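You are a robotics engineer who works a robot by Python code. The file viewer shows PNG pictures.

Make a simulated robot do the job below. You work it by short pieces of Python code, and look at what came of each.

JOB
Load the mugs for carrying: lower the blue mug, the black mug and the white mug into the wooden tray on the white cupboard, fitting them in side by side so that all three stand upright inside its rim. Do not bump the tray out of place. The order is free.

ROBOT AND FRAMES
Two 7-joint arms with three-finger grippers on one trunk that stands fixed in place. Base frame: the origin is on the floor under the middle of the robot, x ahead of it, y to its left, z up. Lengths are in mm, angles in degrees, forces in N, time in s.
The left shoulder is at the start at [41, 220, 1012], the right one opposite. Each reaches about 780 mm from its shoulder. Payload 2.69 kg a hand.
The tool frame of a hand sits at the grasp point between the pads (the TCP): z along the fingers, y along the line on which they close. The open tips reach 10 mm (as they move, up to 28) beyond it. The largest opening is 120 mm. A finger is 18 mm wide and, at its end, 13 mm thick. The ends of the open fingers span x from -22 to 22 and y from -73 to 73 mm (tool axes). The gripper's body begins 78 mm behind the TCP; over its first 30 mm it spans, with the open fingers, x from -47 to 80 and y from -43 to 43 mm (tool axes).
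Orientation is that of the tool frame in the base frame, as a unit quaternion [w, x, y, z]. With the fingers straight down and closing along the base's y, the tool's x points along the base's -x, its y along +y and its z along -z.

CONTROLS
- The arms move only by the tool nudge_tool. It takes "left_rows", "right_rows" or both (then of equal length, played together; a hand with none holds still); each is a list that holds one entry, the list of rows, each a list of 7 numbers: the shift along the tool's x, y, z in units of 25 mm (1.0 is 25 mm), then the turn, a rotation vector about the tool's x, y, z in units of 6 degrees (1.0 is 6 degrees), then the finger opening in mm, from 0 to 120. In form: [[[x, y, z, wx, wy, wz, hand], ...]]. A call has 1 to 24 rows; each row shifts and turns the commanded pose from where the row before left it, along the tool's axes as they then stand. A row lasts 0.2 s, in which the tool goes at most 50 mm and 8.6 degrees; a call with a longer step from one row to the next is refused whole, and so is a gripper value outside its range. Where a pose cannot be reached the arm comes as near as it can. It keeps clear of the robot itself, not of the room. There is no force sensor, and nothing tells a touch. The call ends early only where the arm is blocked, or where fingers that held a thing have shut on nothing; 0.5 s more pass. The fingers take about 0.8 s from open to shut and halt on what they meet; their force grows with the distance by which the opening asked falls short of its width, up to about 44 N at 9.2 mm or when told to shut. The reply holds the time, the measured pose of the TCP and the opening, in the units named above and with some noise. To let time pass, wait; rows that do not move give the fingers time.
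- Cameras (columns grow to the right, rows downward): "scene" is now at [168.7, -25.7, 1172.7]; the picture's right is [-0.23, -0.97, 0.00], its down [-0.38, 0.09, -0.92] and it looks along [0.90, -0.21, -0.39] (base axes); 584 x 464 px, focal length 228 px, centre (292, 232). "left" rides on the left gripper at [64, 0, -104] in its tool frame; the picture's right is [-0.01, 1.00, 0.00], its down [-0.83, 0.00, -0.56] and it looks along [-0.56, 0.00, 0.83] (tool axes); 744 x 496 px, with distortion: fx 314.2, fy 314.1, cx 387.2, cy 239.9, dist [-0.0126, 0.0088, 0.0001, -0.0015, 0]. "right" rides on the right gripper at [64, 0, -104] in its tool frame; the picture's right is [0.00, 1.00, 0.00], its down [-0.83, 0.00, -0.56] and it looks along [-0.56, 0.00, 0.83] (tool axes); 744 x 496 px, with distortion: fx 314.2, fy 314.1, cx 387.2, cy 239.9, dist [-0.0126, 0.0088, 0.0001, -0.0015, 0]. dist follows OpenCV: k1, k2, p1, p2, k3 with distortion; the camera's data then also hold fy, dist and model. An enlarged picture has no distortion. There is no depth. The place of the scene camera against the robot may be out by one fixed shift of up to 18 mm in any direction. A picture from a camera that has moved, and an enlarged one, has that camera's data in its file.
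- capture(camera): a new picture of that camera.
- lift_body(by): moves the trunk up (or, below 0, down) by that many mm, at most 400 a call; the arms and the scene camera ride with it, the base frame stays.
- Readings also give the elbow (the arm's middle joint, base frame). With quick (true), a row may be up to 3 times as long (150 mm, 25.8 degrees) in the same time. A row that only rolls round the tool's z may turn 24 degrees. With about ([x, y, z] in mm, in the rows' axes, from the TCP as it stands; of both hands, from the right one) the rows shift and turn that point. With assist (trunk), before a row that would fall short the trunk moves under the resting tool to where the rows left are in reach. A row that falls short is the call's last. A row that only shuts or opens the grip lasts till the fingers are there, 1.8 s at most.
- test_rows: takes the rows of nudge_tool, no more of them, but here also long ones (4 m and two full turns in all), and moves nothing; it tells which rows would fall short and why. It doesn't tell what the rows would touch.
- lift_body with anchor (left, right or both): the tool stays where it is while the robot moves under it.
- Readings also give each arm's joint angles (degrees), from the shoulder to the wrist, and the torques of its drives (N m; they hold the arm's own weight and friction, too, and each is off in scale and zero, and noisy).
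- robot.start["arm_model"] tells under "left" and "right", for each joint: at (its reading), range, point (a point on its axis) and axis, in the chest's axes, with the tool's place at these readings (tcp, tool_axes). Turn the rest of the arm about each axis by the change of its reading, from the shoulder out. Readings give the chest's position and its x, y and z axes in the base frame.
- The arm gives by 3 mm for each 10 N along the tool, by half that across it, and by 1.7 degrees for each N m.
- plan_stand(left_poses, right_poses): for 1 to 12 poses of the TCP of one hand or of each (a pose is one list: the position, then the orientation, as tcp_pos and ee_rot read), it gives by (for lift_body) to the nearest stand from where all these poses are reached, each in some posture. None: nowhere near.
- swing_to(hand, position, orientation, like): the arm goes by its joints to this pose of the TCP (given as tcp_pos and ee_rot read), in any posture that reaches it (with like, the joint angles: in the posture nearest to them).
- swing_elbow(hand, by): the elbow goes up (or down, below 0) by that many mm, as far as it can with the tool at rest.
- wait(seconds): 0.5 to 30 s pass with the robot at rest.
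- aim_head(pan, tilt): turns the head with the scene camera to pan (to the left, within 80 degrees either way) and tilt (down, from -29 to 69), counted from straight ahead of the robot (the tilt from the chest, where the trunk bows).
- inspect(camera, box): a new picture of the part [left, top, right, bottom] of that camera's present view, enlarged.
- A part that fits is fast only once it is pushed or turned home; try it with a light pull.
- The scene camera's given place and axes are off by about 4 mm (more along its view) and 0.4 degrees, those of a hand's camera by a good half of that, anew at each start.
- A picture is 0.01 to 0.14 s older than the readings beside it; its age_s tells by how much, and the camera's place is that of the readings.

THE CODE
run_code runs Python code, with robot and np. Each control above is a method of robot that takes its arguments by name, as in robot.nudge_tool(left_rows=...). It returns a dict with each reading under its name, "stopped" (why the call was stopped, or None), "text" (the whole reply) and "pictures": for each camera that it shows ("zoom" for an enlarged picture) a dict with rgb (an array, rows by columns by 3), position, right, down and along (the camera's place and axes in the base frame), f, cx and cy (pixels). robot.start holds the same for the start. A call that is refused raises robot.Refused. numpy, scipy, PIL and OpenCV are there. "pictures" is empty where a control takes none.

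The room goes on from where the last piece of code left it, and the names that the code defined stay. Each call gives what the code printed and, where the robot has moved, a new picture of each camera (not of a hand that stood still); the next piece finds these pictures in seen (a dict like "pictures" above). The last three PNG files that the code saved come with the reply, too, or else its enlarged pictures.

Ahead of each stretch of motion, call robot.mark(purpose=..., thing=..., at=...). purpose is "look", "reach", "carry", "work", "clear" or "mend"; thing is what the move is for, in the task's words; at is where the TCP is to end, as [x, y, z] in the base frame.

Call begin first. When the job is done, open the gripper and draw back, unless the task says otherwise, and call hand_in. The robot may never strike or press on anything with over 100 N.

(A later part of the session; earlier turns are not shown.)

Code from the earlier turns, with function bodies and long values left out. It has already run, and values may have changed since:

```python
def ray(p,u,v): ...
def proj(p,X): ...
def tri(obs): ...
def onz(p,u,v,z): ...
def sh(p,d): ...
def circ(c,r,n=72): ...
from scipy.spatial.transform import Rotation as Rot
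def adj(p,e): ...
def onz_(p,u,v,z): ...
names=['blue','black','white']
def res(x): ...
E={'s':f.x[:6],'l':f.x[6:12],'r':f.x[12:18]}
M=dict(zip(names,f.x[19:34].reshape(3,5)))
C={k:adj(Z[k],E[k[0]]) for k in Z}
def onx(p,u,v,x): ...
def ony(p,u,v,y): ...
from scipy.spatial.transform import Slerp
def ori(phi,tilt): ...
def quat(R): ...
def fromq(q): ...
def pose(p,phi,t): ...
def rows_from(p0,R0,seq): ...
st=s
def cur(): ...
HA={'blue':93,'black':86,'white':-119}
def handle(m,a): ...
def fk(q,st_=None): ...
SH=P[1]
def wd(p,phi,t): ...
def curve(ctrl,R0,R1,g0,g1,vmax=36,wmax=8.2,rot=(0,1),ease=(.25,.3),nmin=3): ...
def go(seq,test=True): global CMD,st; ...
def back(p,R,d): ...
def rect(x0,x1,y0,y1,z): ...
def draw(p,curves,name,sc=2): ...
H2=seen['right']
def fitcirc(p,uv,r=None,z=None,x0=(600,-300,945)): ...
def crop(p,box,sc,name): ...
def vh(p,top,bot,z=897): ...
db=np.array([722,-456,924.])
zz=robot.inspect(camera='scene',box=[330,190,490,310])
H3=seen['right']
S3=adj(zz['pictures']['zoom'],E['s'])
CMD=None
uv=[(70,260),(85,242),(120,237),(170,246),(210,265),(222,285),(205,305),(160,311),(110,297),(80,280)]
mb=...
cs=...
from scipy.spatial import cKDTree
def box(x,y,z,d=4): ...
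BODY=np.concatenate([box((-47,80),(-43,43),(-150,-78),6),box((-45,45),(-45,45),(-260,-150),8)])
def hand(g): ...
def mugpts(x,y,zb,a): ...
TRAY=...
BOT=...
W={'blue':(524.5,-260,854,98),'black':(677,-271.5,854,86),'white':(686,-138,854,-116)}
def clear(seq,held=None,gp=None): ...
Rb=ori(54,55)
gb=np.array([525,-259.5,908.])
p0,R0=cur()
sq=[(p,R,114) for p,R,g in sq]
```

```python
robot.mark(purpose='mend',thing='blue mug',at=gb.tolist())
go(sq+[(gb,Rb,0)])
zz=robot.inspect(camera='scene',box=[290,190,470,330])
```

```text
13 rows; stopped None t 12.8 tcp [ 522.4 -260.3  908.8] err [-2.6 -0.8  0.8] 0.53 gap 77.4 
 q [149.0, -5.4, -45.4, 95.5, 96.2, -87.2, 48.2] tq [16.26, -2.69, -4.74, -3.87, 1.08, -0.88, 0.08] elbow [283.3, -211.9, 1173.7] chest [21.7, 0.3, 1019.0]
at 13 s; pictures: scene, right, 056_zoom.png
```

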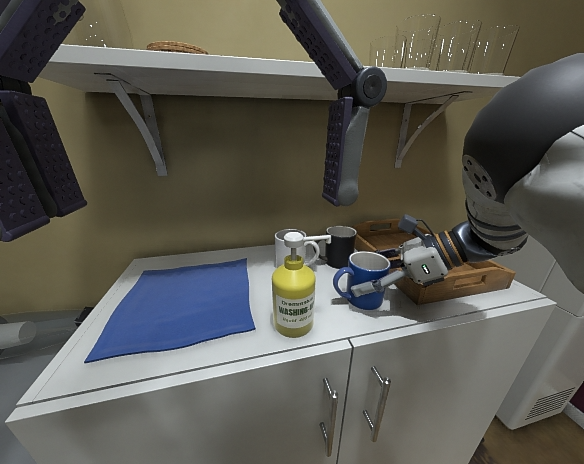

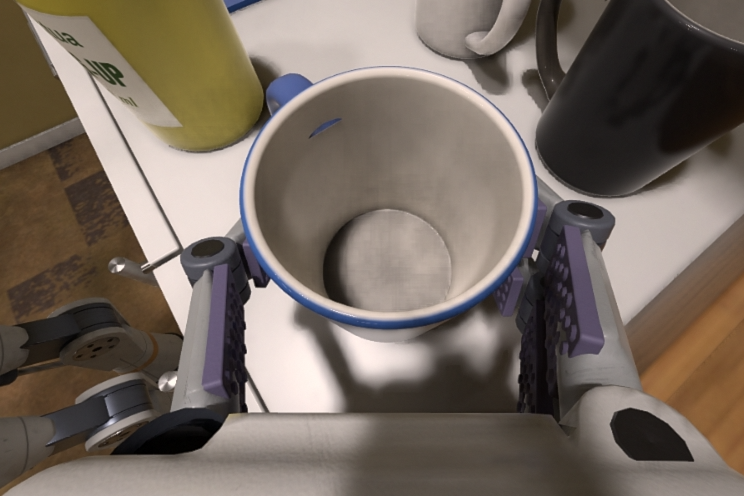

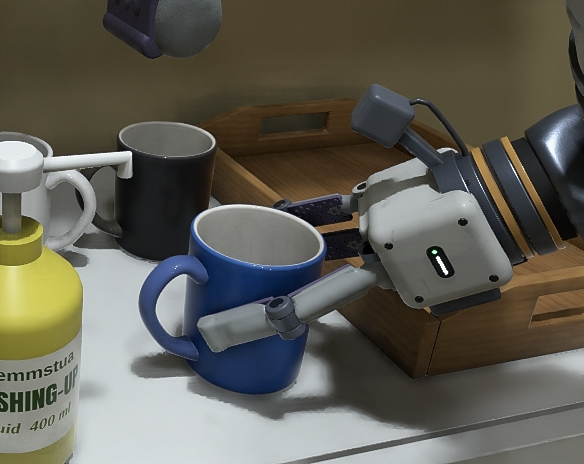

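```python
H4=seen['right'];GP=cur()
db=np.array([721,-456,914.5])
robot.mark(purpose='carry',thing='blue mug',at=db.tolist())
go([(gb+[0,0,h],Rb,0) for h in(3,9,16,20)])
zz=robot.inspect(camera='scene',box=[290,190,470,330])
```

```text
4 rows; stopped None t 14.1 tcp [ 523.7 -258.5  928.9] err [-1.3  1.   0.9] 0.4 gap 77.4 
 q [150.7, -6.3, -47.1, 94.9, 95.3, -88.7, 50.9] tq [18.58, -2.39, -5.4, -4.29, 1.74, -1.24, 0.11] elbow [279.9, -208.1, 1182.4] chest [22.1, 0.2, 1018.7]
at 14 s; pictures: scene, right, 060_zoom.png
```

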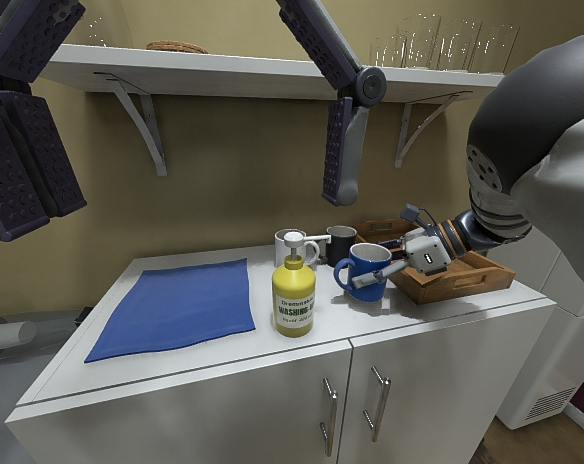

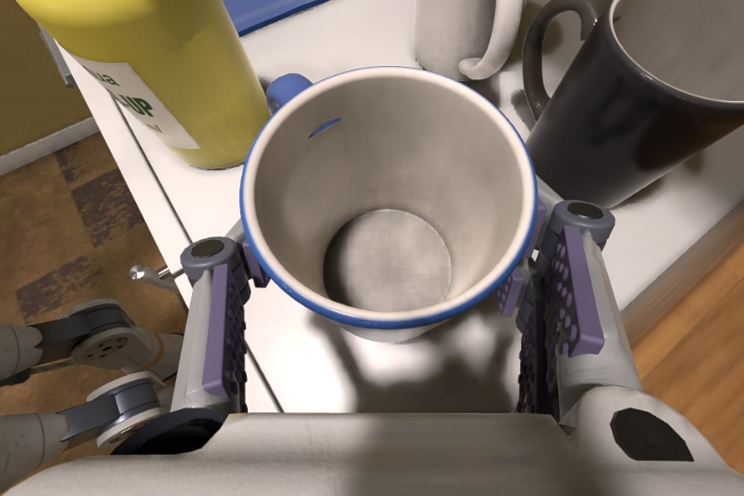

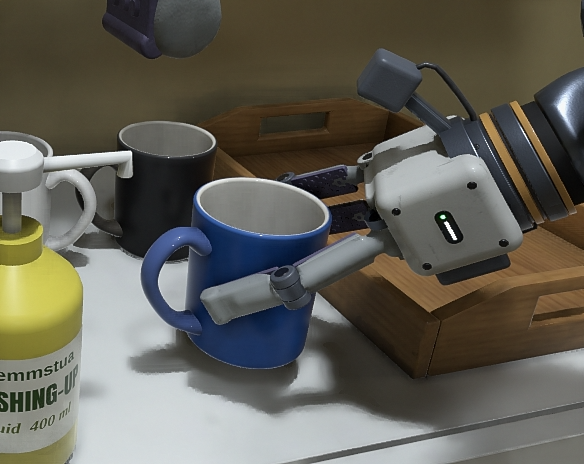

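```python
H5=seen['right']
Rb2=ori(-10,55);p1=CMD[0]
sq=curve([p1,gb+[0,0,52],gb+[2,-22,66],[585,-420,976],db+[-25,2,42],db+[0,0,32],db+[0,0,10]],Rb,Rb2,0,0,vmax=28,wmax=7,rot=(.08,.85))
clear(sq,'blue',GP)
go(sq)
zz=robot.inspect(camera='scene',box=[330,190,490,310])
```

```text
20 rows; clear {'tray': (16, 19), 'bottle': (47, 2), 'black': (41, 8)}
20 rows; stopped None t 18.5 tcp [ 721.  -457.1  924. ] err [ 0.  -1.1 -0.5] 0.42 gap 77.4 
 q [127.0, 5.3, -58.8, 41.5, 97.0, -37.9, 126.8] tq [23.41, -2.86, -6.3, -4.7, 1.0, 1.29, 0.11] elbow [320.8, -271.1, 1074.1] chest [22.0, 0.1, 1018.9]
at 19 s; pictures: scene, right, 064_zoom.png
```

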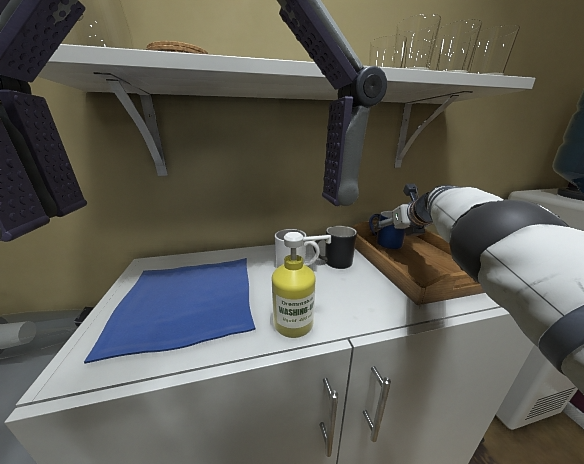

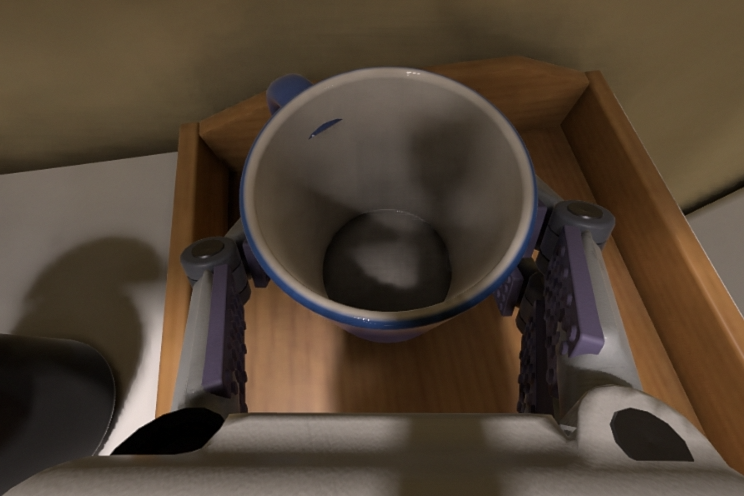

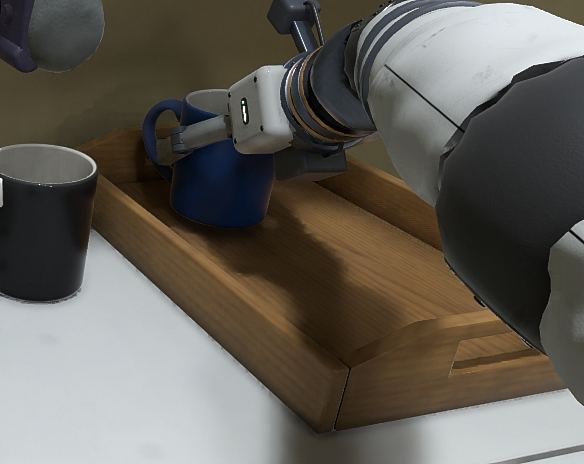

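```python
H6=seen['right']
go([(db+[0,0,h],Rb2,0) for h in(4.5,1,-0.5)])
zz=robot.inspect(camera='scene',box=[350,195,440,265])
print('corners',onz(H6,180,125,897),onz(H6,599,70,897),onz(H6,561,124,861))
```

```text
3 rows; stopped None t 19.4 tcp [ 722.5 -456.4  918.3] err [ 1.5 -0.4  4.3] 0.31 gap 77.4 
 q [126.7, 5.1, -57.8, 42.4, 97.8, -37.1, 125.1] tq [20.01, -1.9, -5.21, -3.84, 0.65, 0.71, 0.17] elbow [319.0, -270.7, 1070.9] chest [21.6, 0.3, 1019.0]
corners [ 813.9 -358.1  897. ] [ 814.3 -604.6  897. ] [ 806.5 -596.7  861. ]
at 19 s; pictures: scene, right, 068_zoom.png
```

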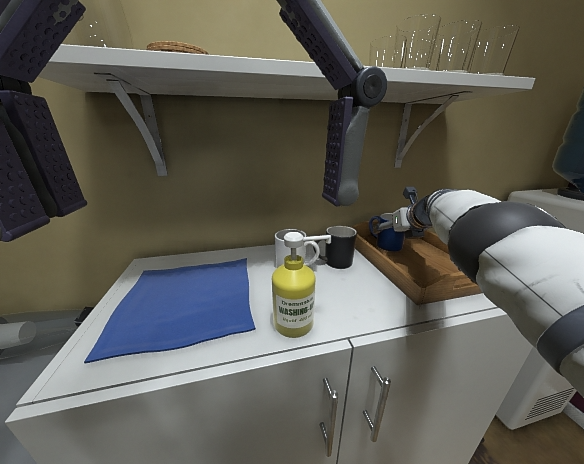

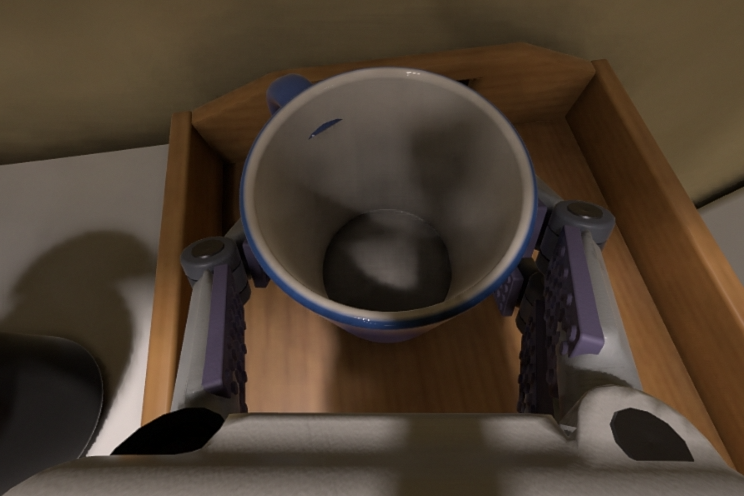

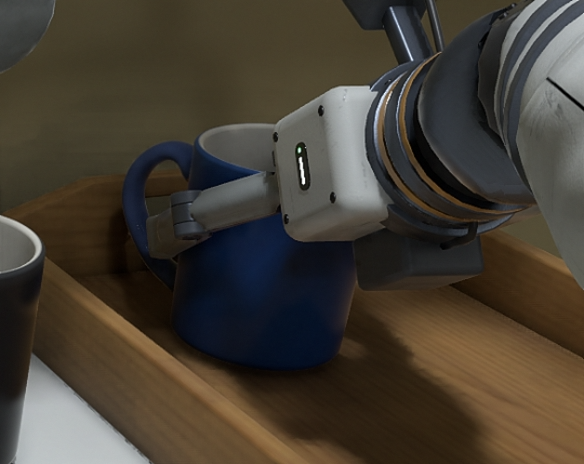

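```python
uv=[(243,92),(255,66),(280,52),(307,47),(335,53),(353,68),(357,88),(340,112),(310,125),(280,127),(255,115)]
print('black',fitcirc(H3,uv,z=946.5,x0=(677,-272,40)))
uv=[(90,45),(105,20),(135,6),(165,3),(190,11),(200,30),(180,55),(140,68),(105,63)]
print('white',fitcirc(H3,uv,z=946.5,x0=(685,-138,40)))
uvh=[(240,200),(257,137),(310,87),(388,67),(465,85),(517,133),(538,200),(520,260),(465,311),(388,329),(310,310),(258,260)]
mb=fitcirc(seen['right'],uvh,r=40,x0=(722,-456,955));print(mb)
W['blue']=(mb[0][0],mb[0][1],862,34)
Rk=ori(44,55);gk=np.array([677,-271.5,908.]);p1=CMD[0]
a=curve([p1,back(p1,Rb2,45),back(p1,Rb2,105),[590,-410,985],back(gk,Rk,135),back(gk,Rk,85)],Rb2,Rk,104,114,vmax=32,rot=(.25,.9),ease=(.25,.25))
clear([(p1,Rb2,104)]+a)
print(robot.test_rows(right_rows=[rows_from(p1,Rb2,a+[(gk,Rk,114)])])['text'])
clear([(back(gk,Rk,d),Rk,114) for d in (60,40,20,0)]);clear([(gk,Rk,80)])
for p,R,g in a:print(p.round())
```

```text
black (array([ 682.6, -270.1,   40.1]), np.float64(1.1))
white (array([ 691.3, -132.2,   40.6]), np.float64(1.4))
(array([ 719.3, -456.8,  956.2]), np.float64(0.4))
17 rows; clear {'tray': (25, 0), 'blue': (8, 0), 'blue_h': (28, 0), 'black': (39, 16)}
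every row is in reach
4 rows; clear {'tray': (7, 3), 'blue': (44, 0), 'black': (15, 3), 'black_h': (35, 3), 'white': (46, 3), 'white_h': (12, 3)}
1 rows; clear {'tray': (15, 0), 'blue': (76, 0), 'black': (1, 0), 'black_h': (23, 0), 'white': (43, 0), 'white_h': (8, 0)}
[ 715. -455.  918.]
[ 707. -454.  924.]
[ 695. -451.  932.]
[ 681. -449.  942.]
[ 665. -445.  953.]
[ 648. -441.  963.]
[ 631. -434.  972.]
[ 615. -424.  978.]
[ 603. -409.  982.]
[ 598. -390.  984.]
[ 598. -371.  983.]
[ 604. -352.  978.]
[ 612. -338.  971.]
[ 619. -329.  965.]
[ 624. -323.  960.]
[ 627. -320.  957.]
at 19 s; pictures: scene
```

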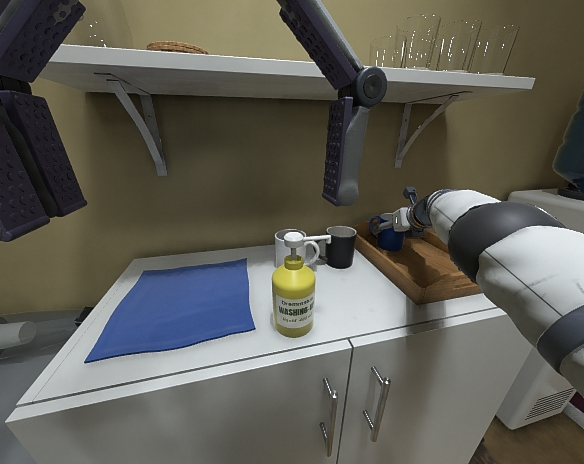

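```python
Rk=ori(45,55);gk=np.array([679,-271,911.])
a=curve([p1,back(p1,Rb2,45),back(p1,Rb2,105),[590,-410,985],back(gk,Rk,135),back(gk,Rk,85)],Rb2,Rk,106,106,vmax=32,rot=(.25,.95),ease=(.25,.25))
robot.mark(purpose='clear',thing='blue mug',at=a[5][0].tolist())
if go([(p1,Rb2,106)]+a[:6]):
    robot.mark(purpose='reach',thing='black mug',at=gk.tolist())
    go(a[6:],test=False)
```

```text
7 rows; stopped None t 21.9 tcp [ 641.3 -436.4  967.9] err [-0.4  2.   1. ] 0.62 gap 106.2 
 q [143.7, -4.0, -56.7, 76.0, 108.3, -50.6, 96.1] tq [18.05, -3.26, -6.53, -4.8, 1.03, 0.21, 0.13] elbow [295.3, -223.8, 1153.3] chest [21.4, 0.3, 1019.6]
9 rows; stopped None t 24.0 tcp [ 629.4 -318.6  960.1] err [-0.4  1.6  0.3] 0.11 gap 106.2 
 q [141.0, 6.3, -47.8, 57.3, 95.1, -81.0, 77.8] tq [19.74, -4.2, -3.33, -4.48, 1.56, -0.16, 0.02] elbow [299.3, -270.0, 1134.7] chest [21.8, 0.3, 1018.9]
at 24 s; pictures: scene, right
```

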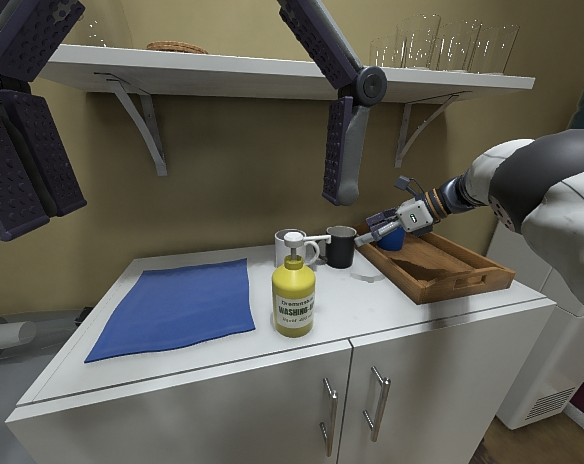

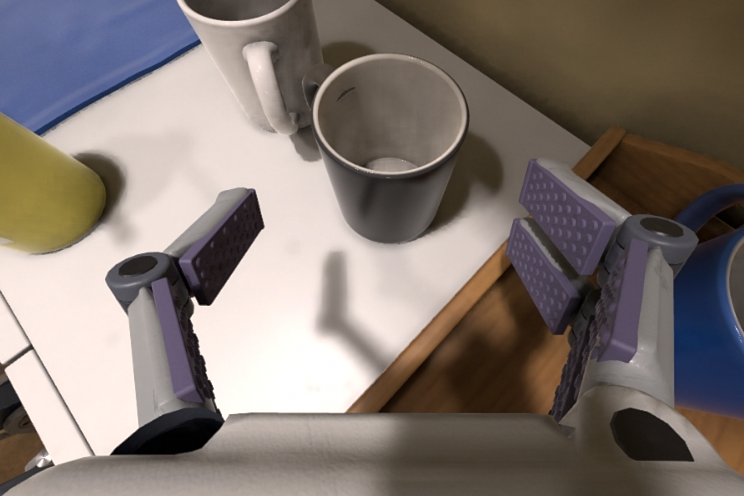

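```python
H7=seen['right']
uv=[(311,116),(320,84),(350,60),(390,53),(430,61),(459,85),(469,116),(460,147),(430,172),(390,180),(350,171),(321,146)]
mk=fitcirc(H7,uv,r=40,x0=(677,-272,946));print(mk,fitcirc(H7,uv,z=946.5,x0=(677,-272,40)))
print('white base',fitcirc(H7,[(246,118),(256,128),(272,133),(305,127),(311,123)],z=857,x0=(685,-138,38)))
print('white handle top',tri([(H7,260,55),(H3,180,83),(C['r1'],400,367),(C['l1'],408,374)]))
W['black']=(mk[0][0],mk[0][1],854,86);W['white']=(687,-136,854,-116)
cs=[rect(476,814,-356,-603,897)]
for n,w in W.items():
    cs+=[circ([w[0],w[1],w[2]+93],40),circ([w[0],w[1],w[2]+2],37),handle([w[0],w[1],0,40],w[3])+[0,0,w[2]-854]]
draw(H7,cs,'a.png')
gk=np.array([mk[0][0]+1,mk[0][1]+1,910.5])
clear([(back(gk,Rk,d),Rk,g) for d,g in ((60,106),(40,104),(20,102),(0,100))]);clear([(gk,Rk,90)]);clear([(gk,Rk,80)]);print(wd(gk,45,55))
```

```text
(array([ 679.5, -272.9,  948.6]), np.float64(0.7)) (array([ 681. , -271.5,   40.7]), np.float64(0.7))
white base (array([ 683.4, -138.4,   36. ]), np.float64(0.2))
white handle top (array([ 665.7, -168.6,  927.7]), [1.5, 3.2, 2.7, 3.5])
4 rows; clear {'tray': (11, 3), 'blue': (43, 0), 'black': (8, 3), 'black_h': (30, 3), 'white': (45, 3), 'white_h': (11, 3)}
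1 rows; clear {'tray': (14, 0), 'blue': (69, 0), 'black': (4, 0), 'black_h': (27, 0), 'white': (45, 0), 'white_h': (10, 0)}
1 rows; clear {'tray': (16, 0), 'blue': (73, 0), 'black': (0, 0), 'black_h': (25, 0), 'white': (45, 0), 'white_h': (11, 0)}
541.982973294393
at 24 s; pictures: a.png
```

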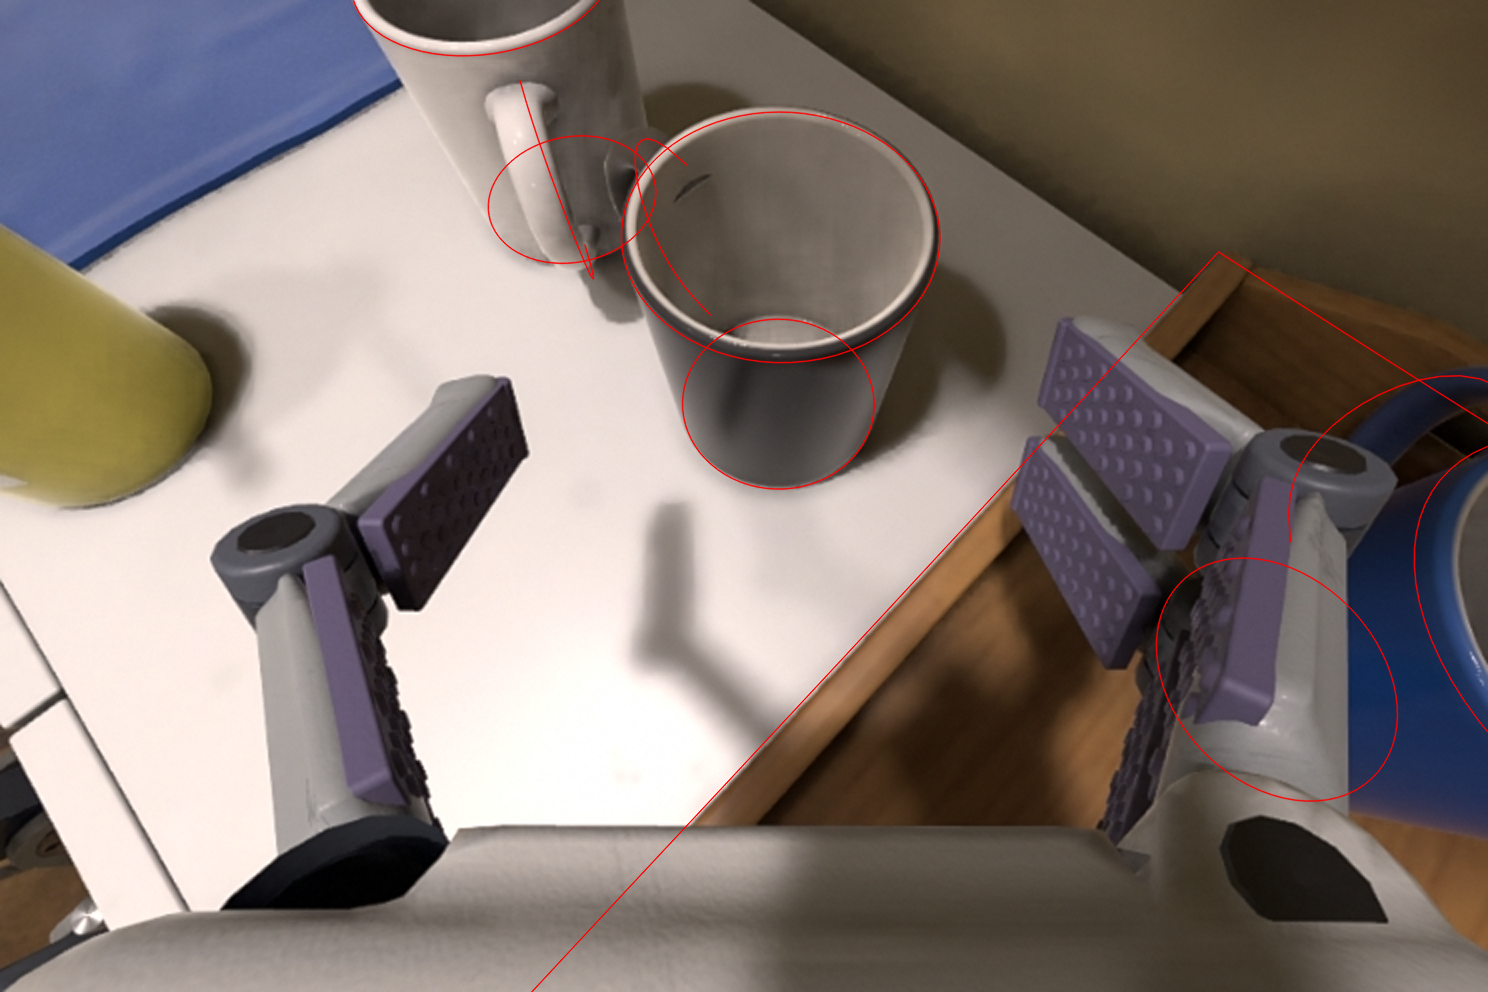

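```python
gk=np.array([679.5,-272.5,910.]);W['white']=(685.5,-137,854,-119);W['black']=(679.5,-272.5,854,89)
robot.mark(purpose='reach',thing='black mug',at=gk.tolist())
sq=curve([CMD[0],gk],Rk,Rk,102,102,vmax=24,ease=(.2,.5))
go(sq+[(gk,Rk,0)])
zz=robot.inspect(camera='scene',box=[270,180,430,300])
```

```text
6 rows; stopped None t 26.7 tcp [ 678.1 -273.2  912.4] err [-1.4 -0.7  2.4] 0.21 gap 77.8 
 q [130.3, 5.0, -44.7, 43.8, 99.2, -73.1, 83.8] tq [18.97, -2.31, -2.77, -3.78, 0.8, -0.13, 0.06] elbow [319.2, -265.0, 1082.4] chest [21.5, 0.4, 1019.1]
at 27 s; pictures: scene, right, 078_zoom.png
```

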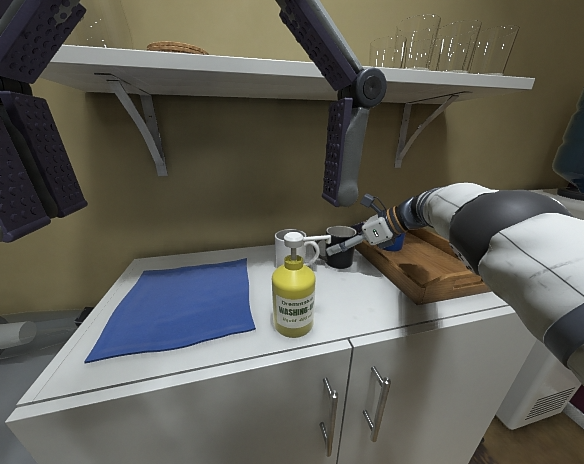

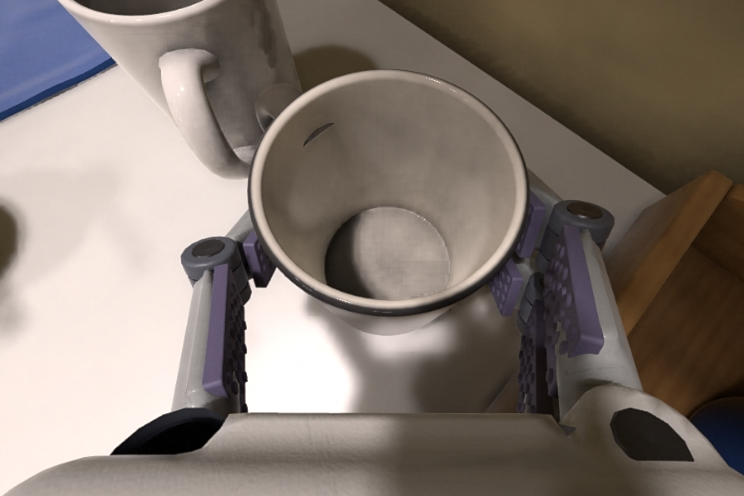

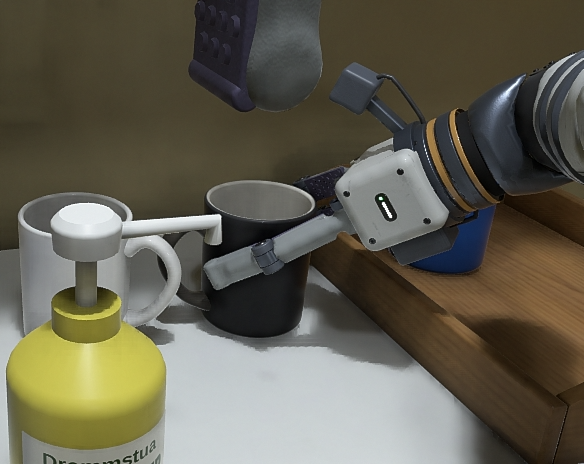

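```python
H8=seen['right'];GP=cur()
uv=[(247,192),(262,135),(312,88),(388,69),(460,86),(510,132),(529,192),(513,250),(460,300),(388,317),(315,299),(265,250)]
mk=fitcirc(H8,uv,r=40,x0=(677,-272,946));print(mk)
W['black']=(mk[0][0],mk[0][1],854,91);W['blue']=(720.5,-457,862,34)
dk=np.array([629,-479,919.]);Rk2=ori(14,55)
robot.mark(purpose='carry',thing='black mug',at=dk.tolist())
go([(gk+[0,-h*.1,h],Rk,0) for h in(4,10,17,22)])
p1=CMD[0]
sq=curve([p1,gk+[-3,-6,54],gk+[-18,-25,69],[622,-385,980],dk+[-6,15,50],dk+[0,0,34],dk+[0,0,10]],Rk,Rk2,0,0,vmax=26,wmax=7,rot=(.08,.8))
clear(sq+[(dk,Rk2,0)],'black',GP);print(robot.test_rows(right_rows=[rows_from(p1,Rk,sq)])['text'])
for p,R,g in sq:print(p.round(),round(np.linalg.norm(back(p,R,220)-SH)))
```

```text
(array([ 681. , -271.7,  948. ]), np.float64(0.4))
4 rows; stopped None t 27.9 tcp [ 678.  -274.8  934.7] err [-1.5 -0.1  2.7] 0.21 gap 77.8 
 q [131.8, 5.8, -45.2, 41.4, 97.4, -74.1, 87.0] tq [23.19, -2.1, -2.53, -5.64, 2.2, 0.0, 0.06] elbow [320.5, -272.3, 1094.1] chest [21.9, 0.2, 1019.1]
15 rows; clear {'tray': (21, 7), 'blue': (11, 12), 'blue_h': (77, 6), 'white': (24, 0), 'white_h': (15, 0)}
every row is in reach
[ 679. -276.  941.] 544
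[ 676. -279.  954.] 544
[ 669. -290.  969.] 537
[ 658. -309.  976.] 525
[ 647. -331.  978.] 513
[ 638. -354.  979.] 502
[ 630. -378.  978.] 494
[ 625. -402.  977.] 490
[ 623. -426.  974.] 491
[ 624. -450.  968.] 497
[ 626. -469.  960.] 508
[ 628. -477.  946.] 513
[ 629. -479.  935.] 513
[ 629. -479.  929.] 513
at 28 s; pictures: scene, right
```

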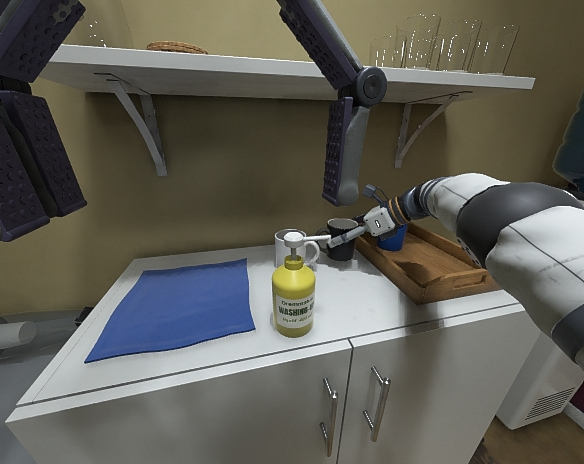

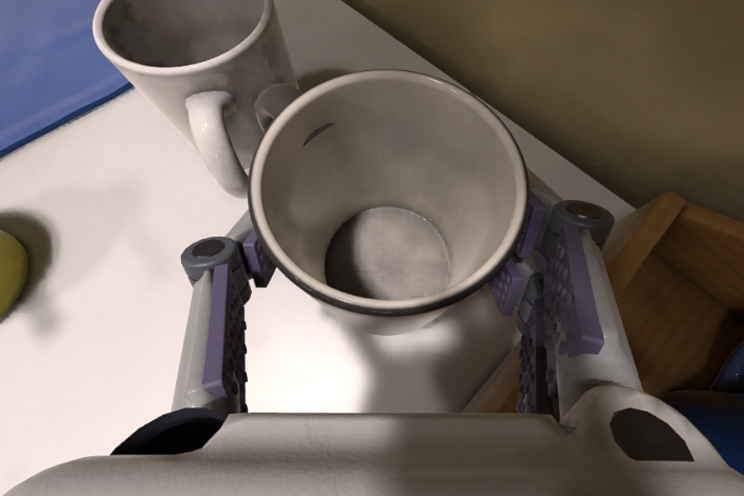

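```python
H9=seen['right']
print(fitcirc(H9,[(93,25),(100,50),(125,68),(165,75),(210,67),(250,45),(271,15),(101,3)],z=948,x0=(685,-138,40)))
Wsave=dict(W);W['black']=(632,-482,862,60);W['white']=(686,-137.5,854,-119)
for ph,t,ph2,d in((36,48,30,[548,-518]),(32,45,30,[545,-512]),(30,45,32,[544,-510]),(26,42,30,[544,-510])):
    Rw=ori(ph,t);gw=np.array([686,-137.5,910]);dw=np.array(d+[918.]);Rw2=ori(ph2,t)
    print('--',ph,t,ph2,d,round(wd(gw,ph,t)),round(wd(gw+[0,0,50],ph,t)),round(wd(dw,ph2,t)),round(wd(dw+[0,0,40],ph2,t)))
    clear([(back(gw,Rw,k),Rw,104) for k in(90,60,30,0)]+[(gw,Rw,80)])
    clear([(dw+[0,0,k],Rw2,0) for k in(40,20,0)],'white',(gw,Rw))
    w0=W['white'];W['white']=(d[0],d[1],862,-119+ph2-ph)
    clear([(back(dw,Rw2,k),Rw2,98) for k in(0,20,40,60)]);W['white']=w0
W=Wsave
```

```text
(array([ 686.2, -137.4,   39.8]), np.float64(0.1))
-- 36 48 30 [548, -518] 514 521 529 534
5 rows; clear {'bottle': (42, 1), 'white': (0, 4), 'white_h': (1, 4)}
3 rows; clear {'tray': (11, 2), 'black': (11, 2)}
4 rows; clear {'tray': (9, 0), 'black': (33, 0), 'white': (7, 0), 'white_h': (5, 0)}
-- 32 45 30 [545, -512] 515 522 525 531
5 rows; clear {'bottle': (30, 1), 'white': (0, 4), 'white_h': (1, 4)}
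3 rows; clear {'tray': (11, 2), 'black': (12, 1)}
4 rows; clear {'tray': (9, 0), 'black': (29, 0), 'white': (6, 0), 'white_h': (2, 0)}
-- 30 45 32 [544, -510] 512 520 528 534
5 rows; clear {'bottle': (24, 1), 'white': (0, 4), 'white_h': (1, 4)}
3 rows; clear {'tray': (9, 2), 'black': (12, 2)}
4 rows; clear {'tray': (8, 0), 'black': (26, 0), 'white': (6, 0), 'white_h': (2, 0)}
-- 26 42 30 [544, -510] 516 524 526 533
5 rows; clear {'bottle': (14, 1), 'white': (0, 4), 'white_h': (1, 4)}
3 rows; clear {'tray': (11, 2), 'black': (12, 2)}
4 rows; clear {'tray': (9, 0), 'black': (28, 0), 'white': (6, 0), 'white_h': (1, 0)}
at 28 s; pictures: none, as the robot has not moved
```

```python
Wsave=dict(W);W['black']=(632,-480,862,60);W['white']=(686,-137.5,854,-119)
for ph,t,ph2,d in((42,48,36,[548,-516]),(46,50,38,[549,-516]),(46,53,36,[550,-520]),(50,53,40,[550,-520]),(44,50,32,[552,-522])):
    Rw=ori(ph,t);gw=np.array([685,-138.5,912]);dw=np.array(d+[920.])-[1,1,0];Rw2=ori(ph2,t)
    print('--',ph,t,ph2,d,round(wd(gw,ph,t)),round(wd(gw+[0,0,50],ph,t)),round(wd(dw,ph2,t)),round(wd(dw+[0,0,40],ph2,t)))
    clear([(back(gw,Rw,k),Rw,104) for k in(90,60,30,0)]+[(gw,Rw,80)])
    clear([(dw+[0,0,k],Rw2,0) for k in(40,20,0)],'white',(gw,Rw))
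    w0=W['white'];W['white']=(d[0],d[1],862,-119+ph2-ph)
    clear([(back(dw,Rw2,k),Rw2,98) for k in(0,20,40,60)]);W['white']=w0
W=Wsave
```

```text
-- 42 48 36 [548, -516] 524 531 544 550
5 rows; clear {'bottle': (55, 0), 'white': (1, 4), 'white_h': (7, 4)}
3 rows; clear {'tray': (10, 2), 'black': (11, 2)}
4 rows; clear {'tray': (9, 0), 'black': (28, 0), 'white': (8, 0), 'white_h': (10, 0)}
-- 46 50 38 [549, -516] 529 535 549 554
5 rows; clear {'bottle': (58, 0), 'white': (1, 4), 'white_h': (8, 4)}
3 rows; clear {'tray': (9, 2), 'black': (10, 2)}
4 rows; clear {'tray': (8, 0), 'black': (26, 0), 'white': (8, 0), 'white_h': (11, 0)}
-- 46 53 36 [550, -520] 524 529 546 550
5 rows; clear {'bottle': (58, 0), 'white': (0, 4), 'white_h': (7, 4)}
3 rows; clear {'tray': (10, 2), 'black': (11, 2)}
4 rows; clear {'tray': (7, 0), 'black': (31, 0), 'white': (9, 0), 'white_h': (10, 0)}
-- 50 53 40 [550, -520] 534 539 558 562
5 rows; clear {'bottle': (61, 0), 'white': (0, 4), 'white_h': (11, 4)}
3 rows; clear {'tray': (8, 2), 'black': (11, 2)}
4 rows; clear {'tray': (7, 0), 'black': (27, 0), 'white': (9, 0), 'white_h': (13, 0)}
-- 44 50 32 [552, -522] 525 531 538 544
5 rows; clear {'bottle': (57, 0), 'white': (0, 4), 'white_h': (7, 4)}
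3 rows; clear {'tray': (11, 2), 'black': (10, 2)}
4 rows; clear {'tray': (10, 0), 'black': (36, 0), 'white': (8, 0), 'white_h': (10, 0)}
at 28 s; pictures: none, as the robot has not moved
```

```python
robot.mark(purpose='carry',thing='black mug',at=dk.tolist())
go(sq)
zz=robot.inspect(camera='scene',box=[345,195,465,295])
```

```text
14 rows; stopped None t 31.2 tcp [ 628.5 -478.6  931.3] err [-0.5  0.4  2.3] 0.23 gap 77.8 
 q [138.7, 14.1, -53.8, 59.8, 102.5, -64.8, 85.1] tq [20.8, -6.1, -5.02, -5.63, 1.95, -0.15, 0.14] elbow [297.2, -313.6, 1119.4] chest [23.0, -0.0, 1018.1]
at 31 s; pictures: scene, right, 086_zoom.png
```

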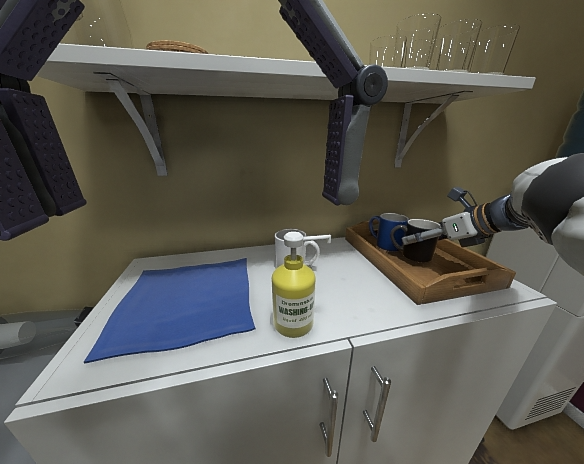

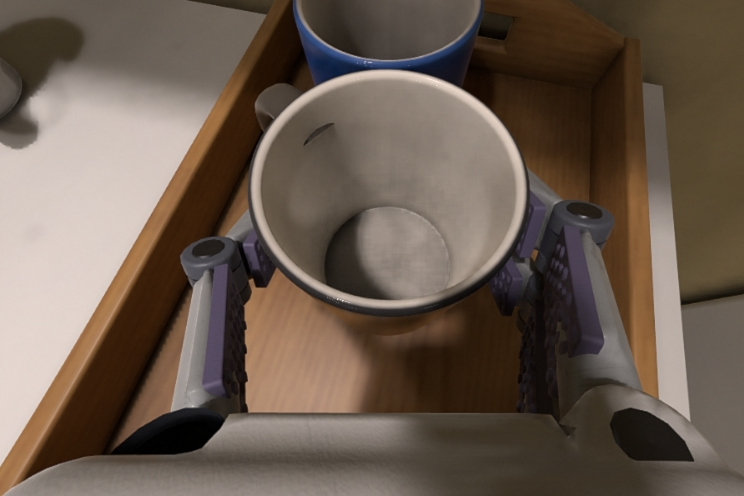

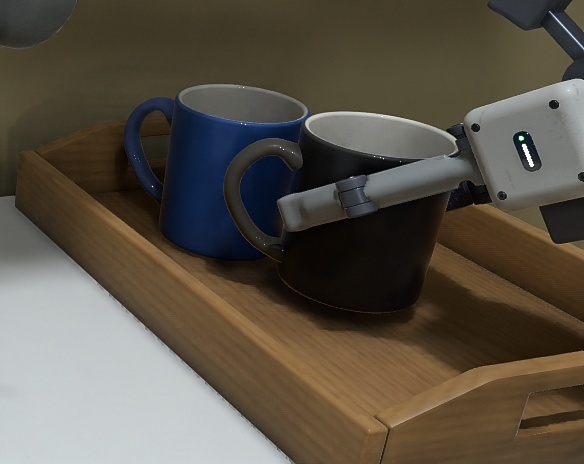

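```python
H10=seen['right']
print('blue',fitcirc(H10,[(293,8),(303,33),(330,55),(365,67),(410,67),(450,52),(475,29),(484,5)],z=956,x0=(720,-457,40)))
go([(dk+[0.5,0,h],Rk2,0) for h in(4,0,-2)])
print('black',fitcirc(st['pictures']['right'] if 'right' in st['pictures'] else robot.capture(camera='right')['pictures']['right'],uv,r=40,x0=(632,-480,956)))
zz=robot.inspect(camera='scene',box=[345,195,465,295])
```

```text
blue (array([ 722.9, -456. ,   40.7]), np.float64(0.5))
3 rows; stopped None t 32.0 tcp [ 628.9 -478.4  921.4] err [-0.6  0.6  4.4] 0.16 gap 77.8 
 q [137.8, 14.6, -52.8, 59.8, 103.2, -64.0, 83.7] tq [16.83, -4.36, -3.83, -4.58, 1.34, 0.02, 0.12] elbow [295.8, -314.2, 1119.3] chest [22.6, 0.3, 1018.2]
black (array([ 632.1, -480.3,  956.2]), np.float64(0.5))
at 32 s; pictures: scene, right, 091_zoom.png
```

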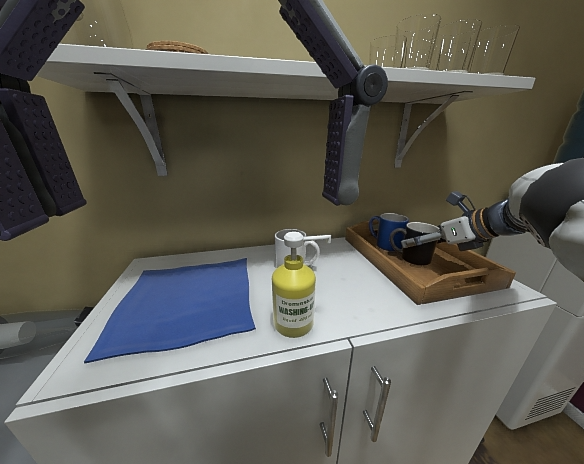

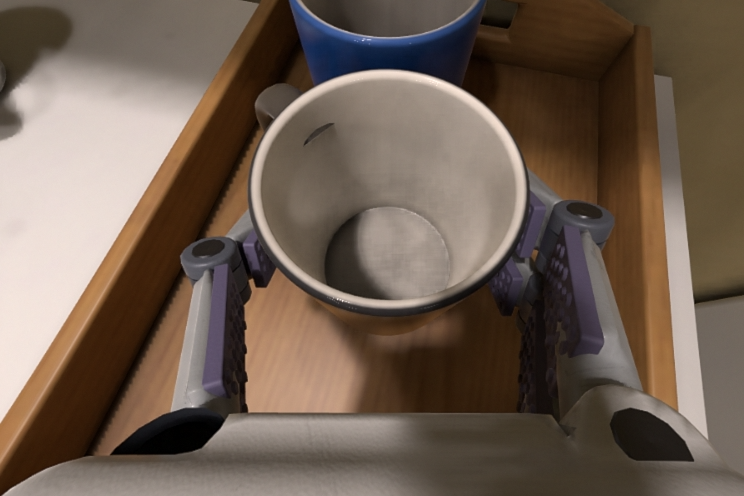

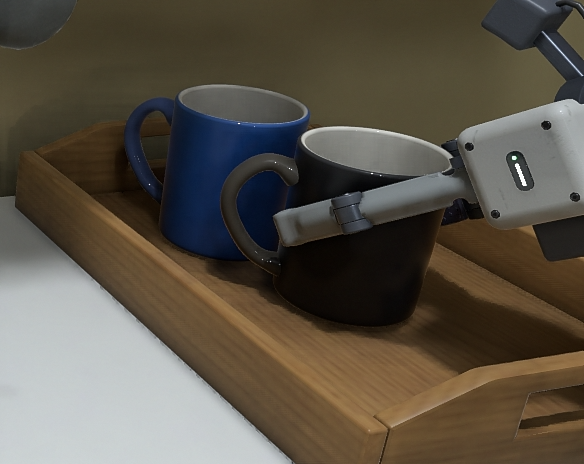

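```python
W['black']=(632,-480.3,862,60);W['blue']=(721,-456.5,862,34);W['white']=(686,-137.5,854,-119)
Rw=ori(45,50);gw=np.array([685,-138.5,910.]);p1=CMD[0]
a=curve([p1,back(p1,Rk2,45),back(p1,Rk2,105)+[0,0,8],[575,-390,1000],[600,-275,1000],back(gw,Rw,130),back(gw,Rw,90)],Rk2,Rw,106,106,vmax=42,rot=(.2,.9),ease=(.3,.3))
clear([(p1,Rk2,106)]+a)
print(robot.test_rows(right_rows=[rows_from(p1,Rk2,a+[(gw,Rw,106)])])['text'])
for p,R,g in a:print(p.round(),back(p,R,220).round(),round(np.linalg.norm(back(p,R,220)-SH)))
```

```text
14 rows; clear {'tray': (31, 1), 'bottle': (44, 11), 'blue': (47, 0), 'black': (10, 0), 'black_h': (31, 0), 'white': (38, 13), 'white_h': (32, 13)}
every row is in reach
[ 618. -482.  925.] [ 443. -525. 1051.] 506
[ 601. -486.  939.] [ 426. -529. 1065.] 496
[ 578. -488.  958.] [ 403. -531. 1085.] 482
[ 561. -469.  983.] [ 387. -517. 1110.] 466
[ 565. -430.  993.] [ 397. -489. 1122.] 458
[ 574. -390.  998.] [ 413. -462. 1129.] 458
[ 584. -349.  999.] [ 432. -436. 1133.] 462
[ 593. -309.  999.] [ 452. -409. 1136.] 468
[ 601. -269.  998.] [ 471. -379. 1137.] 475
[ 611. -233.  994.] [ 489. -350. 1134.] 481
[ 621. -208.  984.] [ 502. -327. 1126.] 486
[ 631. -194.  974.] [ 511. -313. 1116.] 490
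[ 636. -187.  968.] [ 517. -306. 1109.] 493
at 32 s; pictures: scene
```

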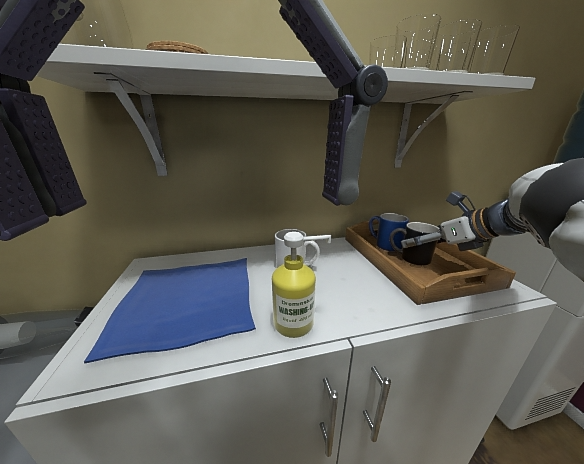

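```python
def dense(p0,R0,seq,k=3):
    out=[]
    for p,R,g in seq:
        sl=Slerp([0,1],Rot.concatenate([R0,R]))
        out+=[(p0+(p-p0)*f_,sl(f_),g) for f_ in np.linspace(0,1,k+1)[1:]];p0,R0=p,R
    return out
a=curve([p1,back(p1,Rk2,45),back(p1,Rk2,110)+[0,0,25],[570,-395,1012],[603,-280,1005],back(gw,Rw,130),back(gw,Rw,90)],Rk2,Rw,106,106,vmax=42,rot=(.2,.9),ease=(.3,.3))
clear(dense(p1,Rk2,a)[8:])
robot.mark(purpose='clear',thing='black mug',at=a[3][0].tolist())
if go([(p1,Rk2,106)]+a[:4]):
    robot.mark(purpose='reach',thing='white mug',at=gw.tolist())
    go(a[4:],test=False)
zz=robot.inspect(camera='scene',box=[260,170,460,320])
```

```text
34 rows; clear {'tray': (47, 0), 'bottle': (44, 27), 'blue': (79, 13), 'black': (17, 0), 'black_h': (53, 13), 'white': (38, 33), 'white_h': (32, 33)}
5 rows; stopped None t 34.1 tcp [ 564.3 -484.1  986.4] err [ 1.3 -0.1  1.8] 0.33 gap 105.4 
 q [151.2, 10.4, -59.6, 76.4, 98.3, -71.9, 78.6] tq [16.03, -6.51, -4.66, -5.07, 1.49, -0.28, 0.08] elbow [267.1, -295.8, 1178.7] chest [23.3, -0.0, 1018.4]
10 rows; stopped None t 36.4 tcp [ 636.8 -185.4  968.6] err [0.6 1.9 0.7] 0.3 gap 105.4 
 q [145.8, -14.6, -46.3, 69.3, 97.8, -73.6, 84.5] tq [19.79, -1.08, -5.25, -4.03, 1.41, 0.05, 0.05] elbow [291.3, -163.5, 1157.7] chest [23.2, -0.0, 1018.5]
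at 36 s; pictures: scene, right, 098_zoom.png
```

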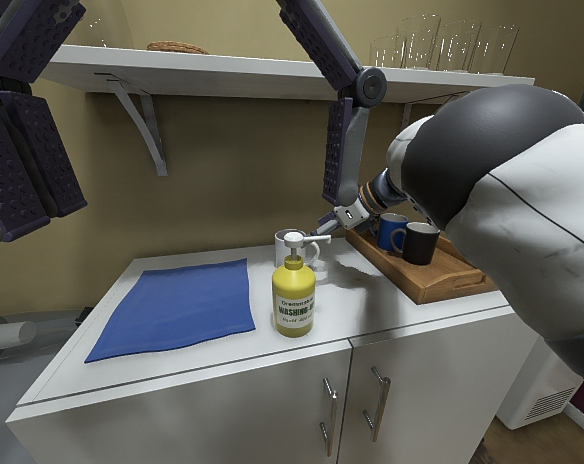

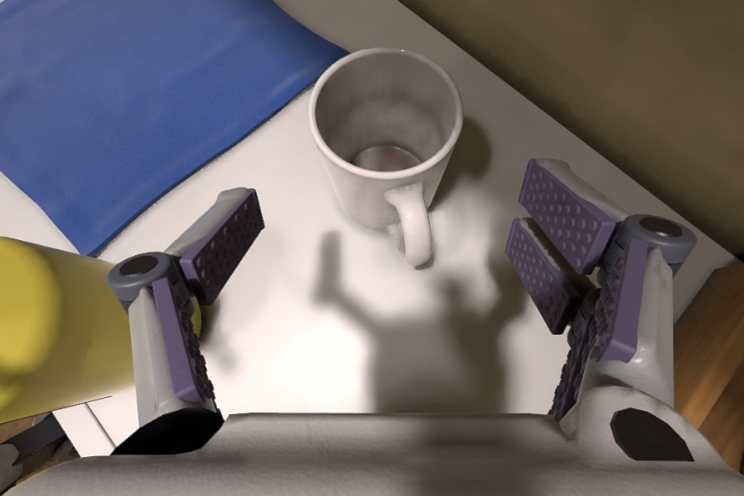

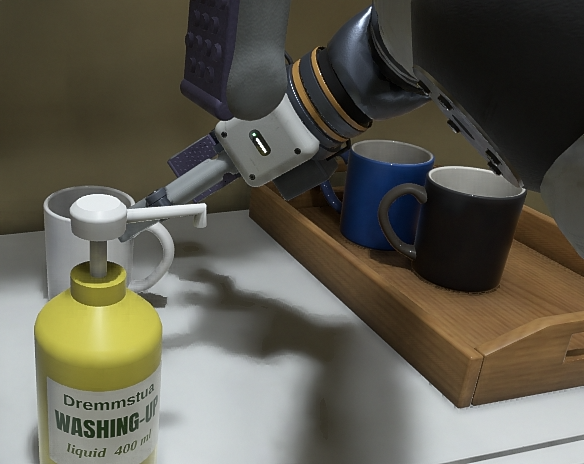

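```python
H11=seen['right']
uvw=[(308,112),(318,79),(347,55),(386,47),(425,55),(454,80),(464,113),(455,146),(425,172),(386,181),(347,171),(318,145)]
mw=fitcirc(H11,uvw,r=40,x0=(686,-138,947));print(mw)
h=onz(H11,420,264,908);print(h,np.degrees(np.arctan2(h[1]-mw[0][1],h[0]-mw[0][0])),np.hypot(*(h[:2]-mw[0][:2])))
def ik(q0,p,R):
    q=np.array(q0,float)
    def e(q):
        P,Rm=fk(q);return np.r_[P[7]-p,np.degrees(Rot.from_matrix(Rm@R.as_matrix().T).as_rotvec())*3]
    for it in range(60):
        r=e(q);J=np.stack([(e(q+d*1e-3)-r)/1e-3 for d in np.eye(7)],1);q-=.3*np.linalg.pinv(J)@r
    return q
print('check',fk(ik([141.0,6.3,-47.8,57.3,95.1,-81.0,77.8],gk,Rk))[0][3].round(),'was 319,-265,1082')
TB=cKDTree(BOT)
for ph,t in((45,50),(46,47),(47,45)):
    q=ik(st['right_joint angles'],gw,ori(ph,t));P,_=fk(q)
    d=TB.query(np.linspace(P[3],P[5],10))[0]
    print(ph,t,q.round(),P[3].round(),P[5].round(),d.round(),round(wd(gw+[0,0,40],ph,t)),round(wd([550,-521,960],ph-12,t)))
```

```text
(array([ 686.8, -136.3,  948.8]), np.float64(0.6))
[ 649.9 -200.9  908. ] -119.73532881628496 74.39603484057466
check [ 321. -267. 1083.] was 319,-265,1082
45 50 [134. -14. -44.  53. 100. -65.  92.] [ 315. -169. 1101.] [ 566. -258. 1052.] [178. 154. 129. 105.  86.  74.  74.  81.  95. 116.] 531 544
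46 47 [133. -13. -46.  48.  96. -66.  96.] [ 318. -173. 1096.] [ 573. -254. 1060.] [176. 151. 125. 102.  84.  74.  75.  83.  98. 119.] 540 550
47 45 [131. -12. -48.  44.  94. -68.  99.] [ 320. -178. 1091.] [ 579. -252. 1066.] [174. 147. 122. 100.  83.  74.  77.  85. 101. 123.] 546 554
at 36 s; pictures: none, as the robot has not moved
```

```python
gw=np.array([685.3,-138,909.5]);W['white']=(686.7,-136.5,854,-119.5)
robot.mark(purpose='reach',thing='white mug',at=gw.tolist())
sq=curve([CMD[0],gw],Rw,Rw,106,106,vmax=25,ease=(.2,.5))
go(sq+[(gw,Rw,0)])
zz=robot.inspect(camera='scene',box=[240,170,400,300])
```

```text
7 rows; stopped None t 39.4 tcp [ 685.6 -138.5  910.4] err [ 0.3 -0.5  0.9] 0.36 gap 77.9 
 q [134.8, -12.7, -40.5, 52.4, 96.3, -62.5, 91.5] tq [21.13, -0.35, -4.3, -5.16, 1.26, 0.1, 0.1] elbow [315.9, -173.8, 1105.5] chest [23.0, -0.0, 1018.8]
at 39 s; pictures: scene, right, 102_zoom.png
```

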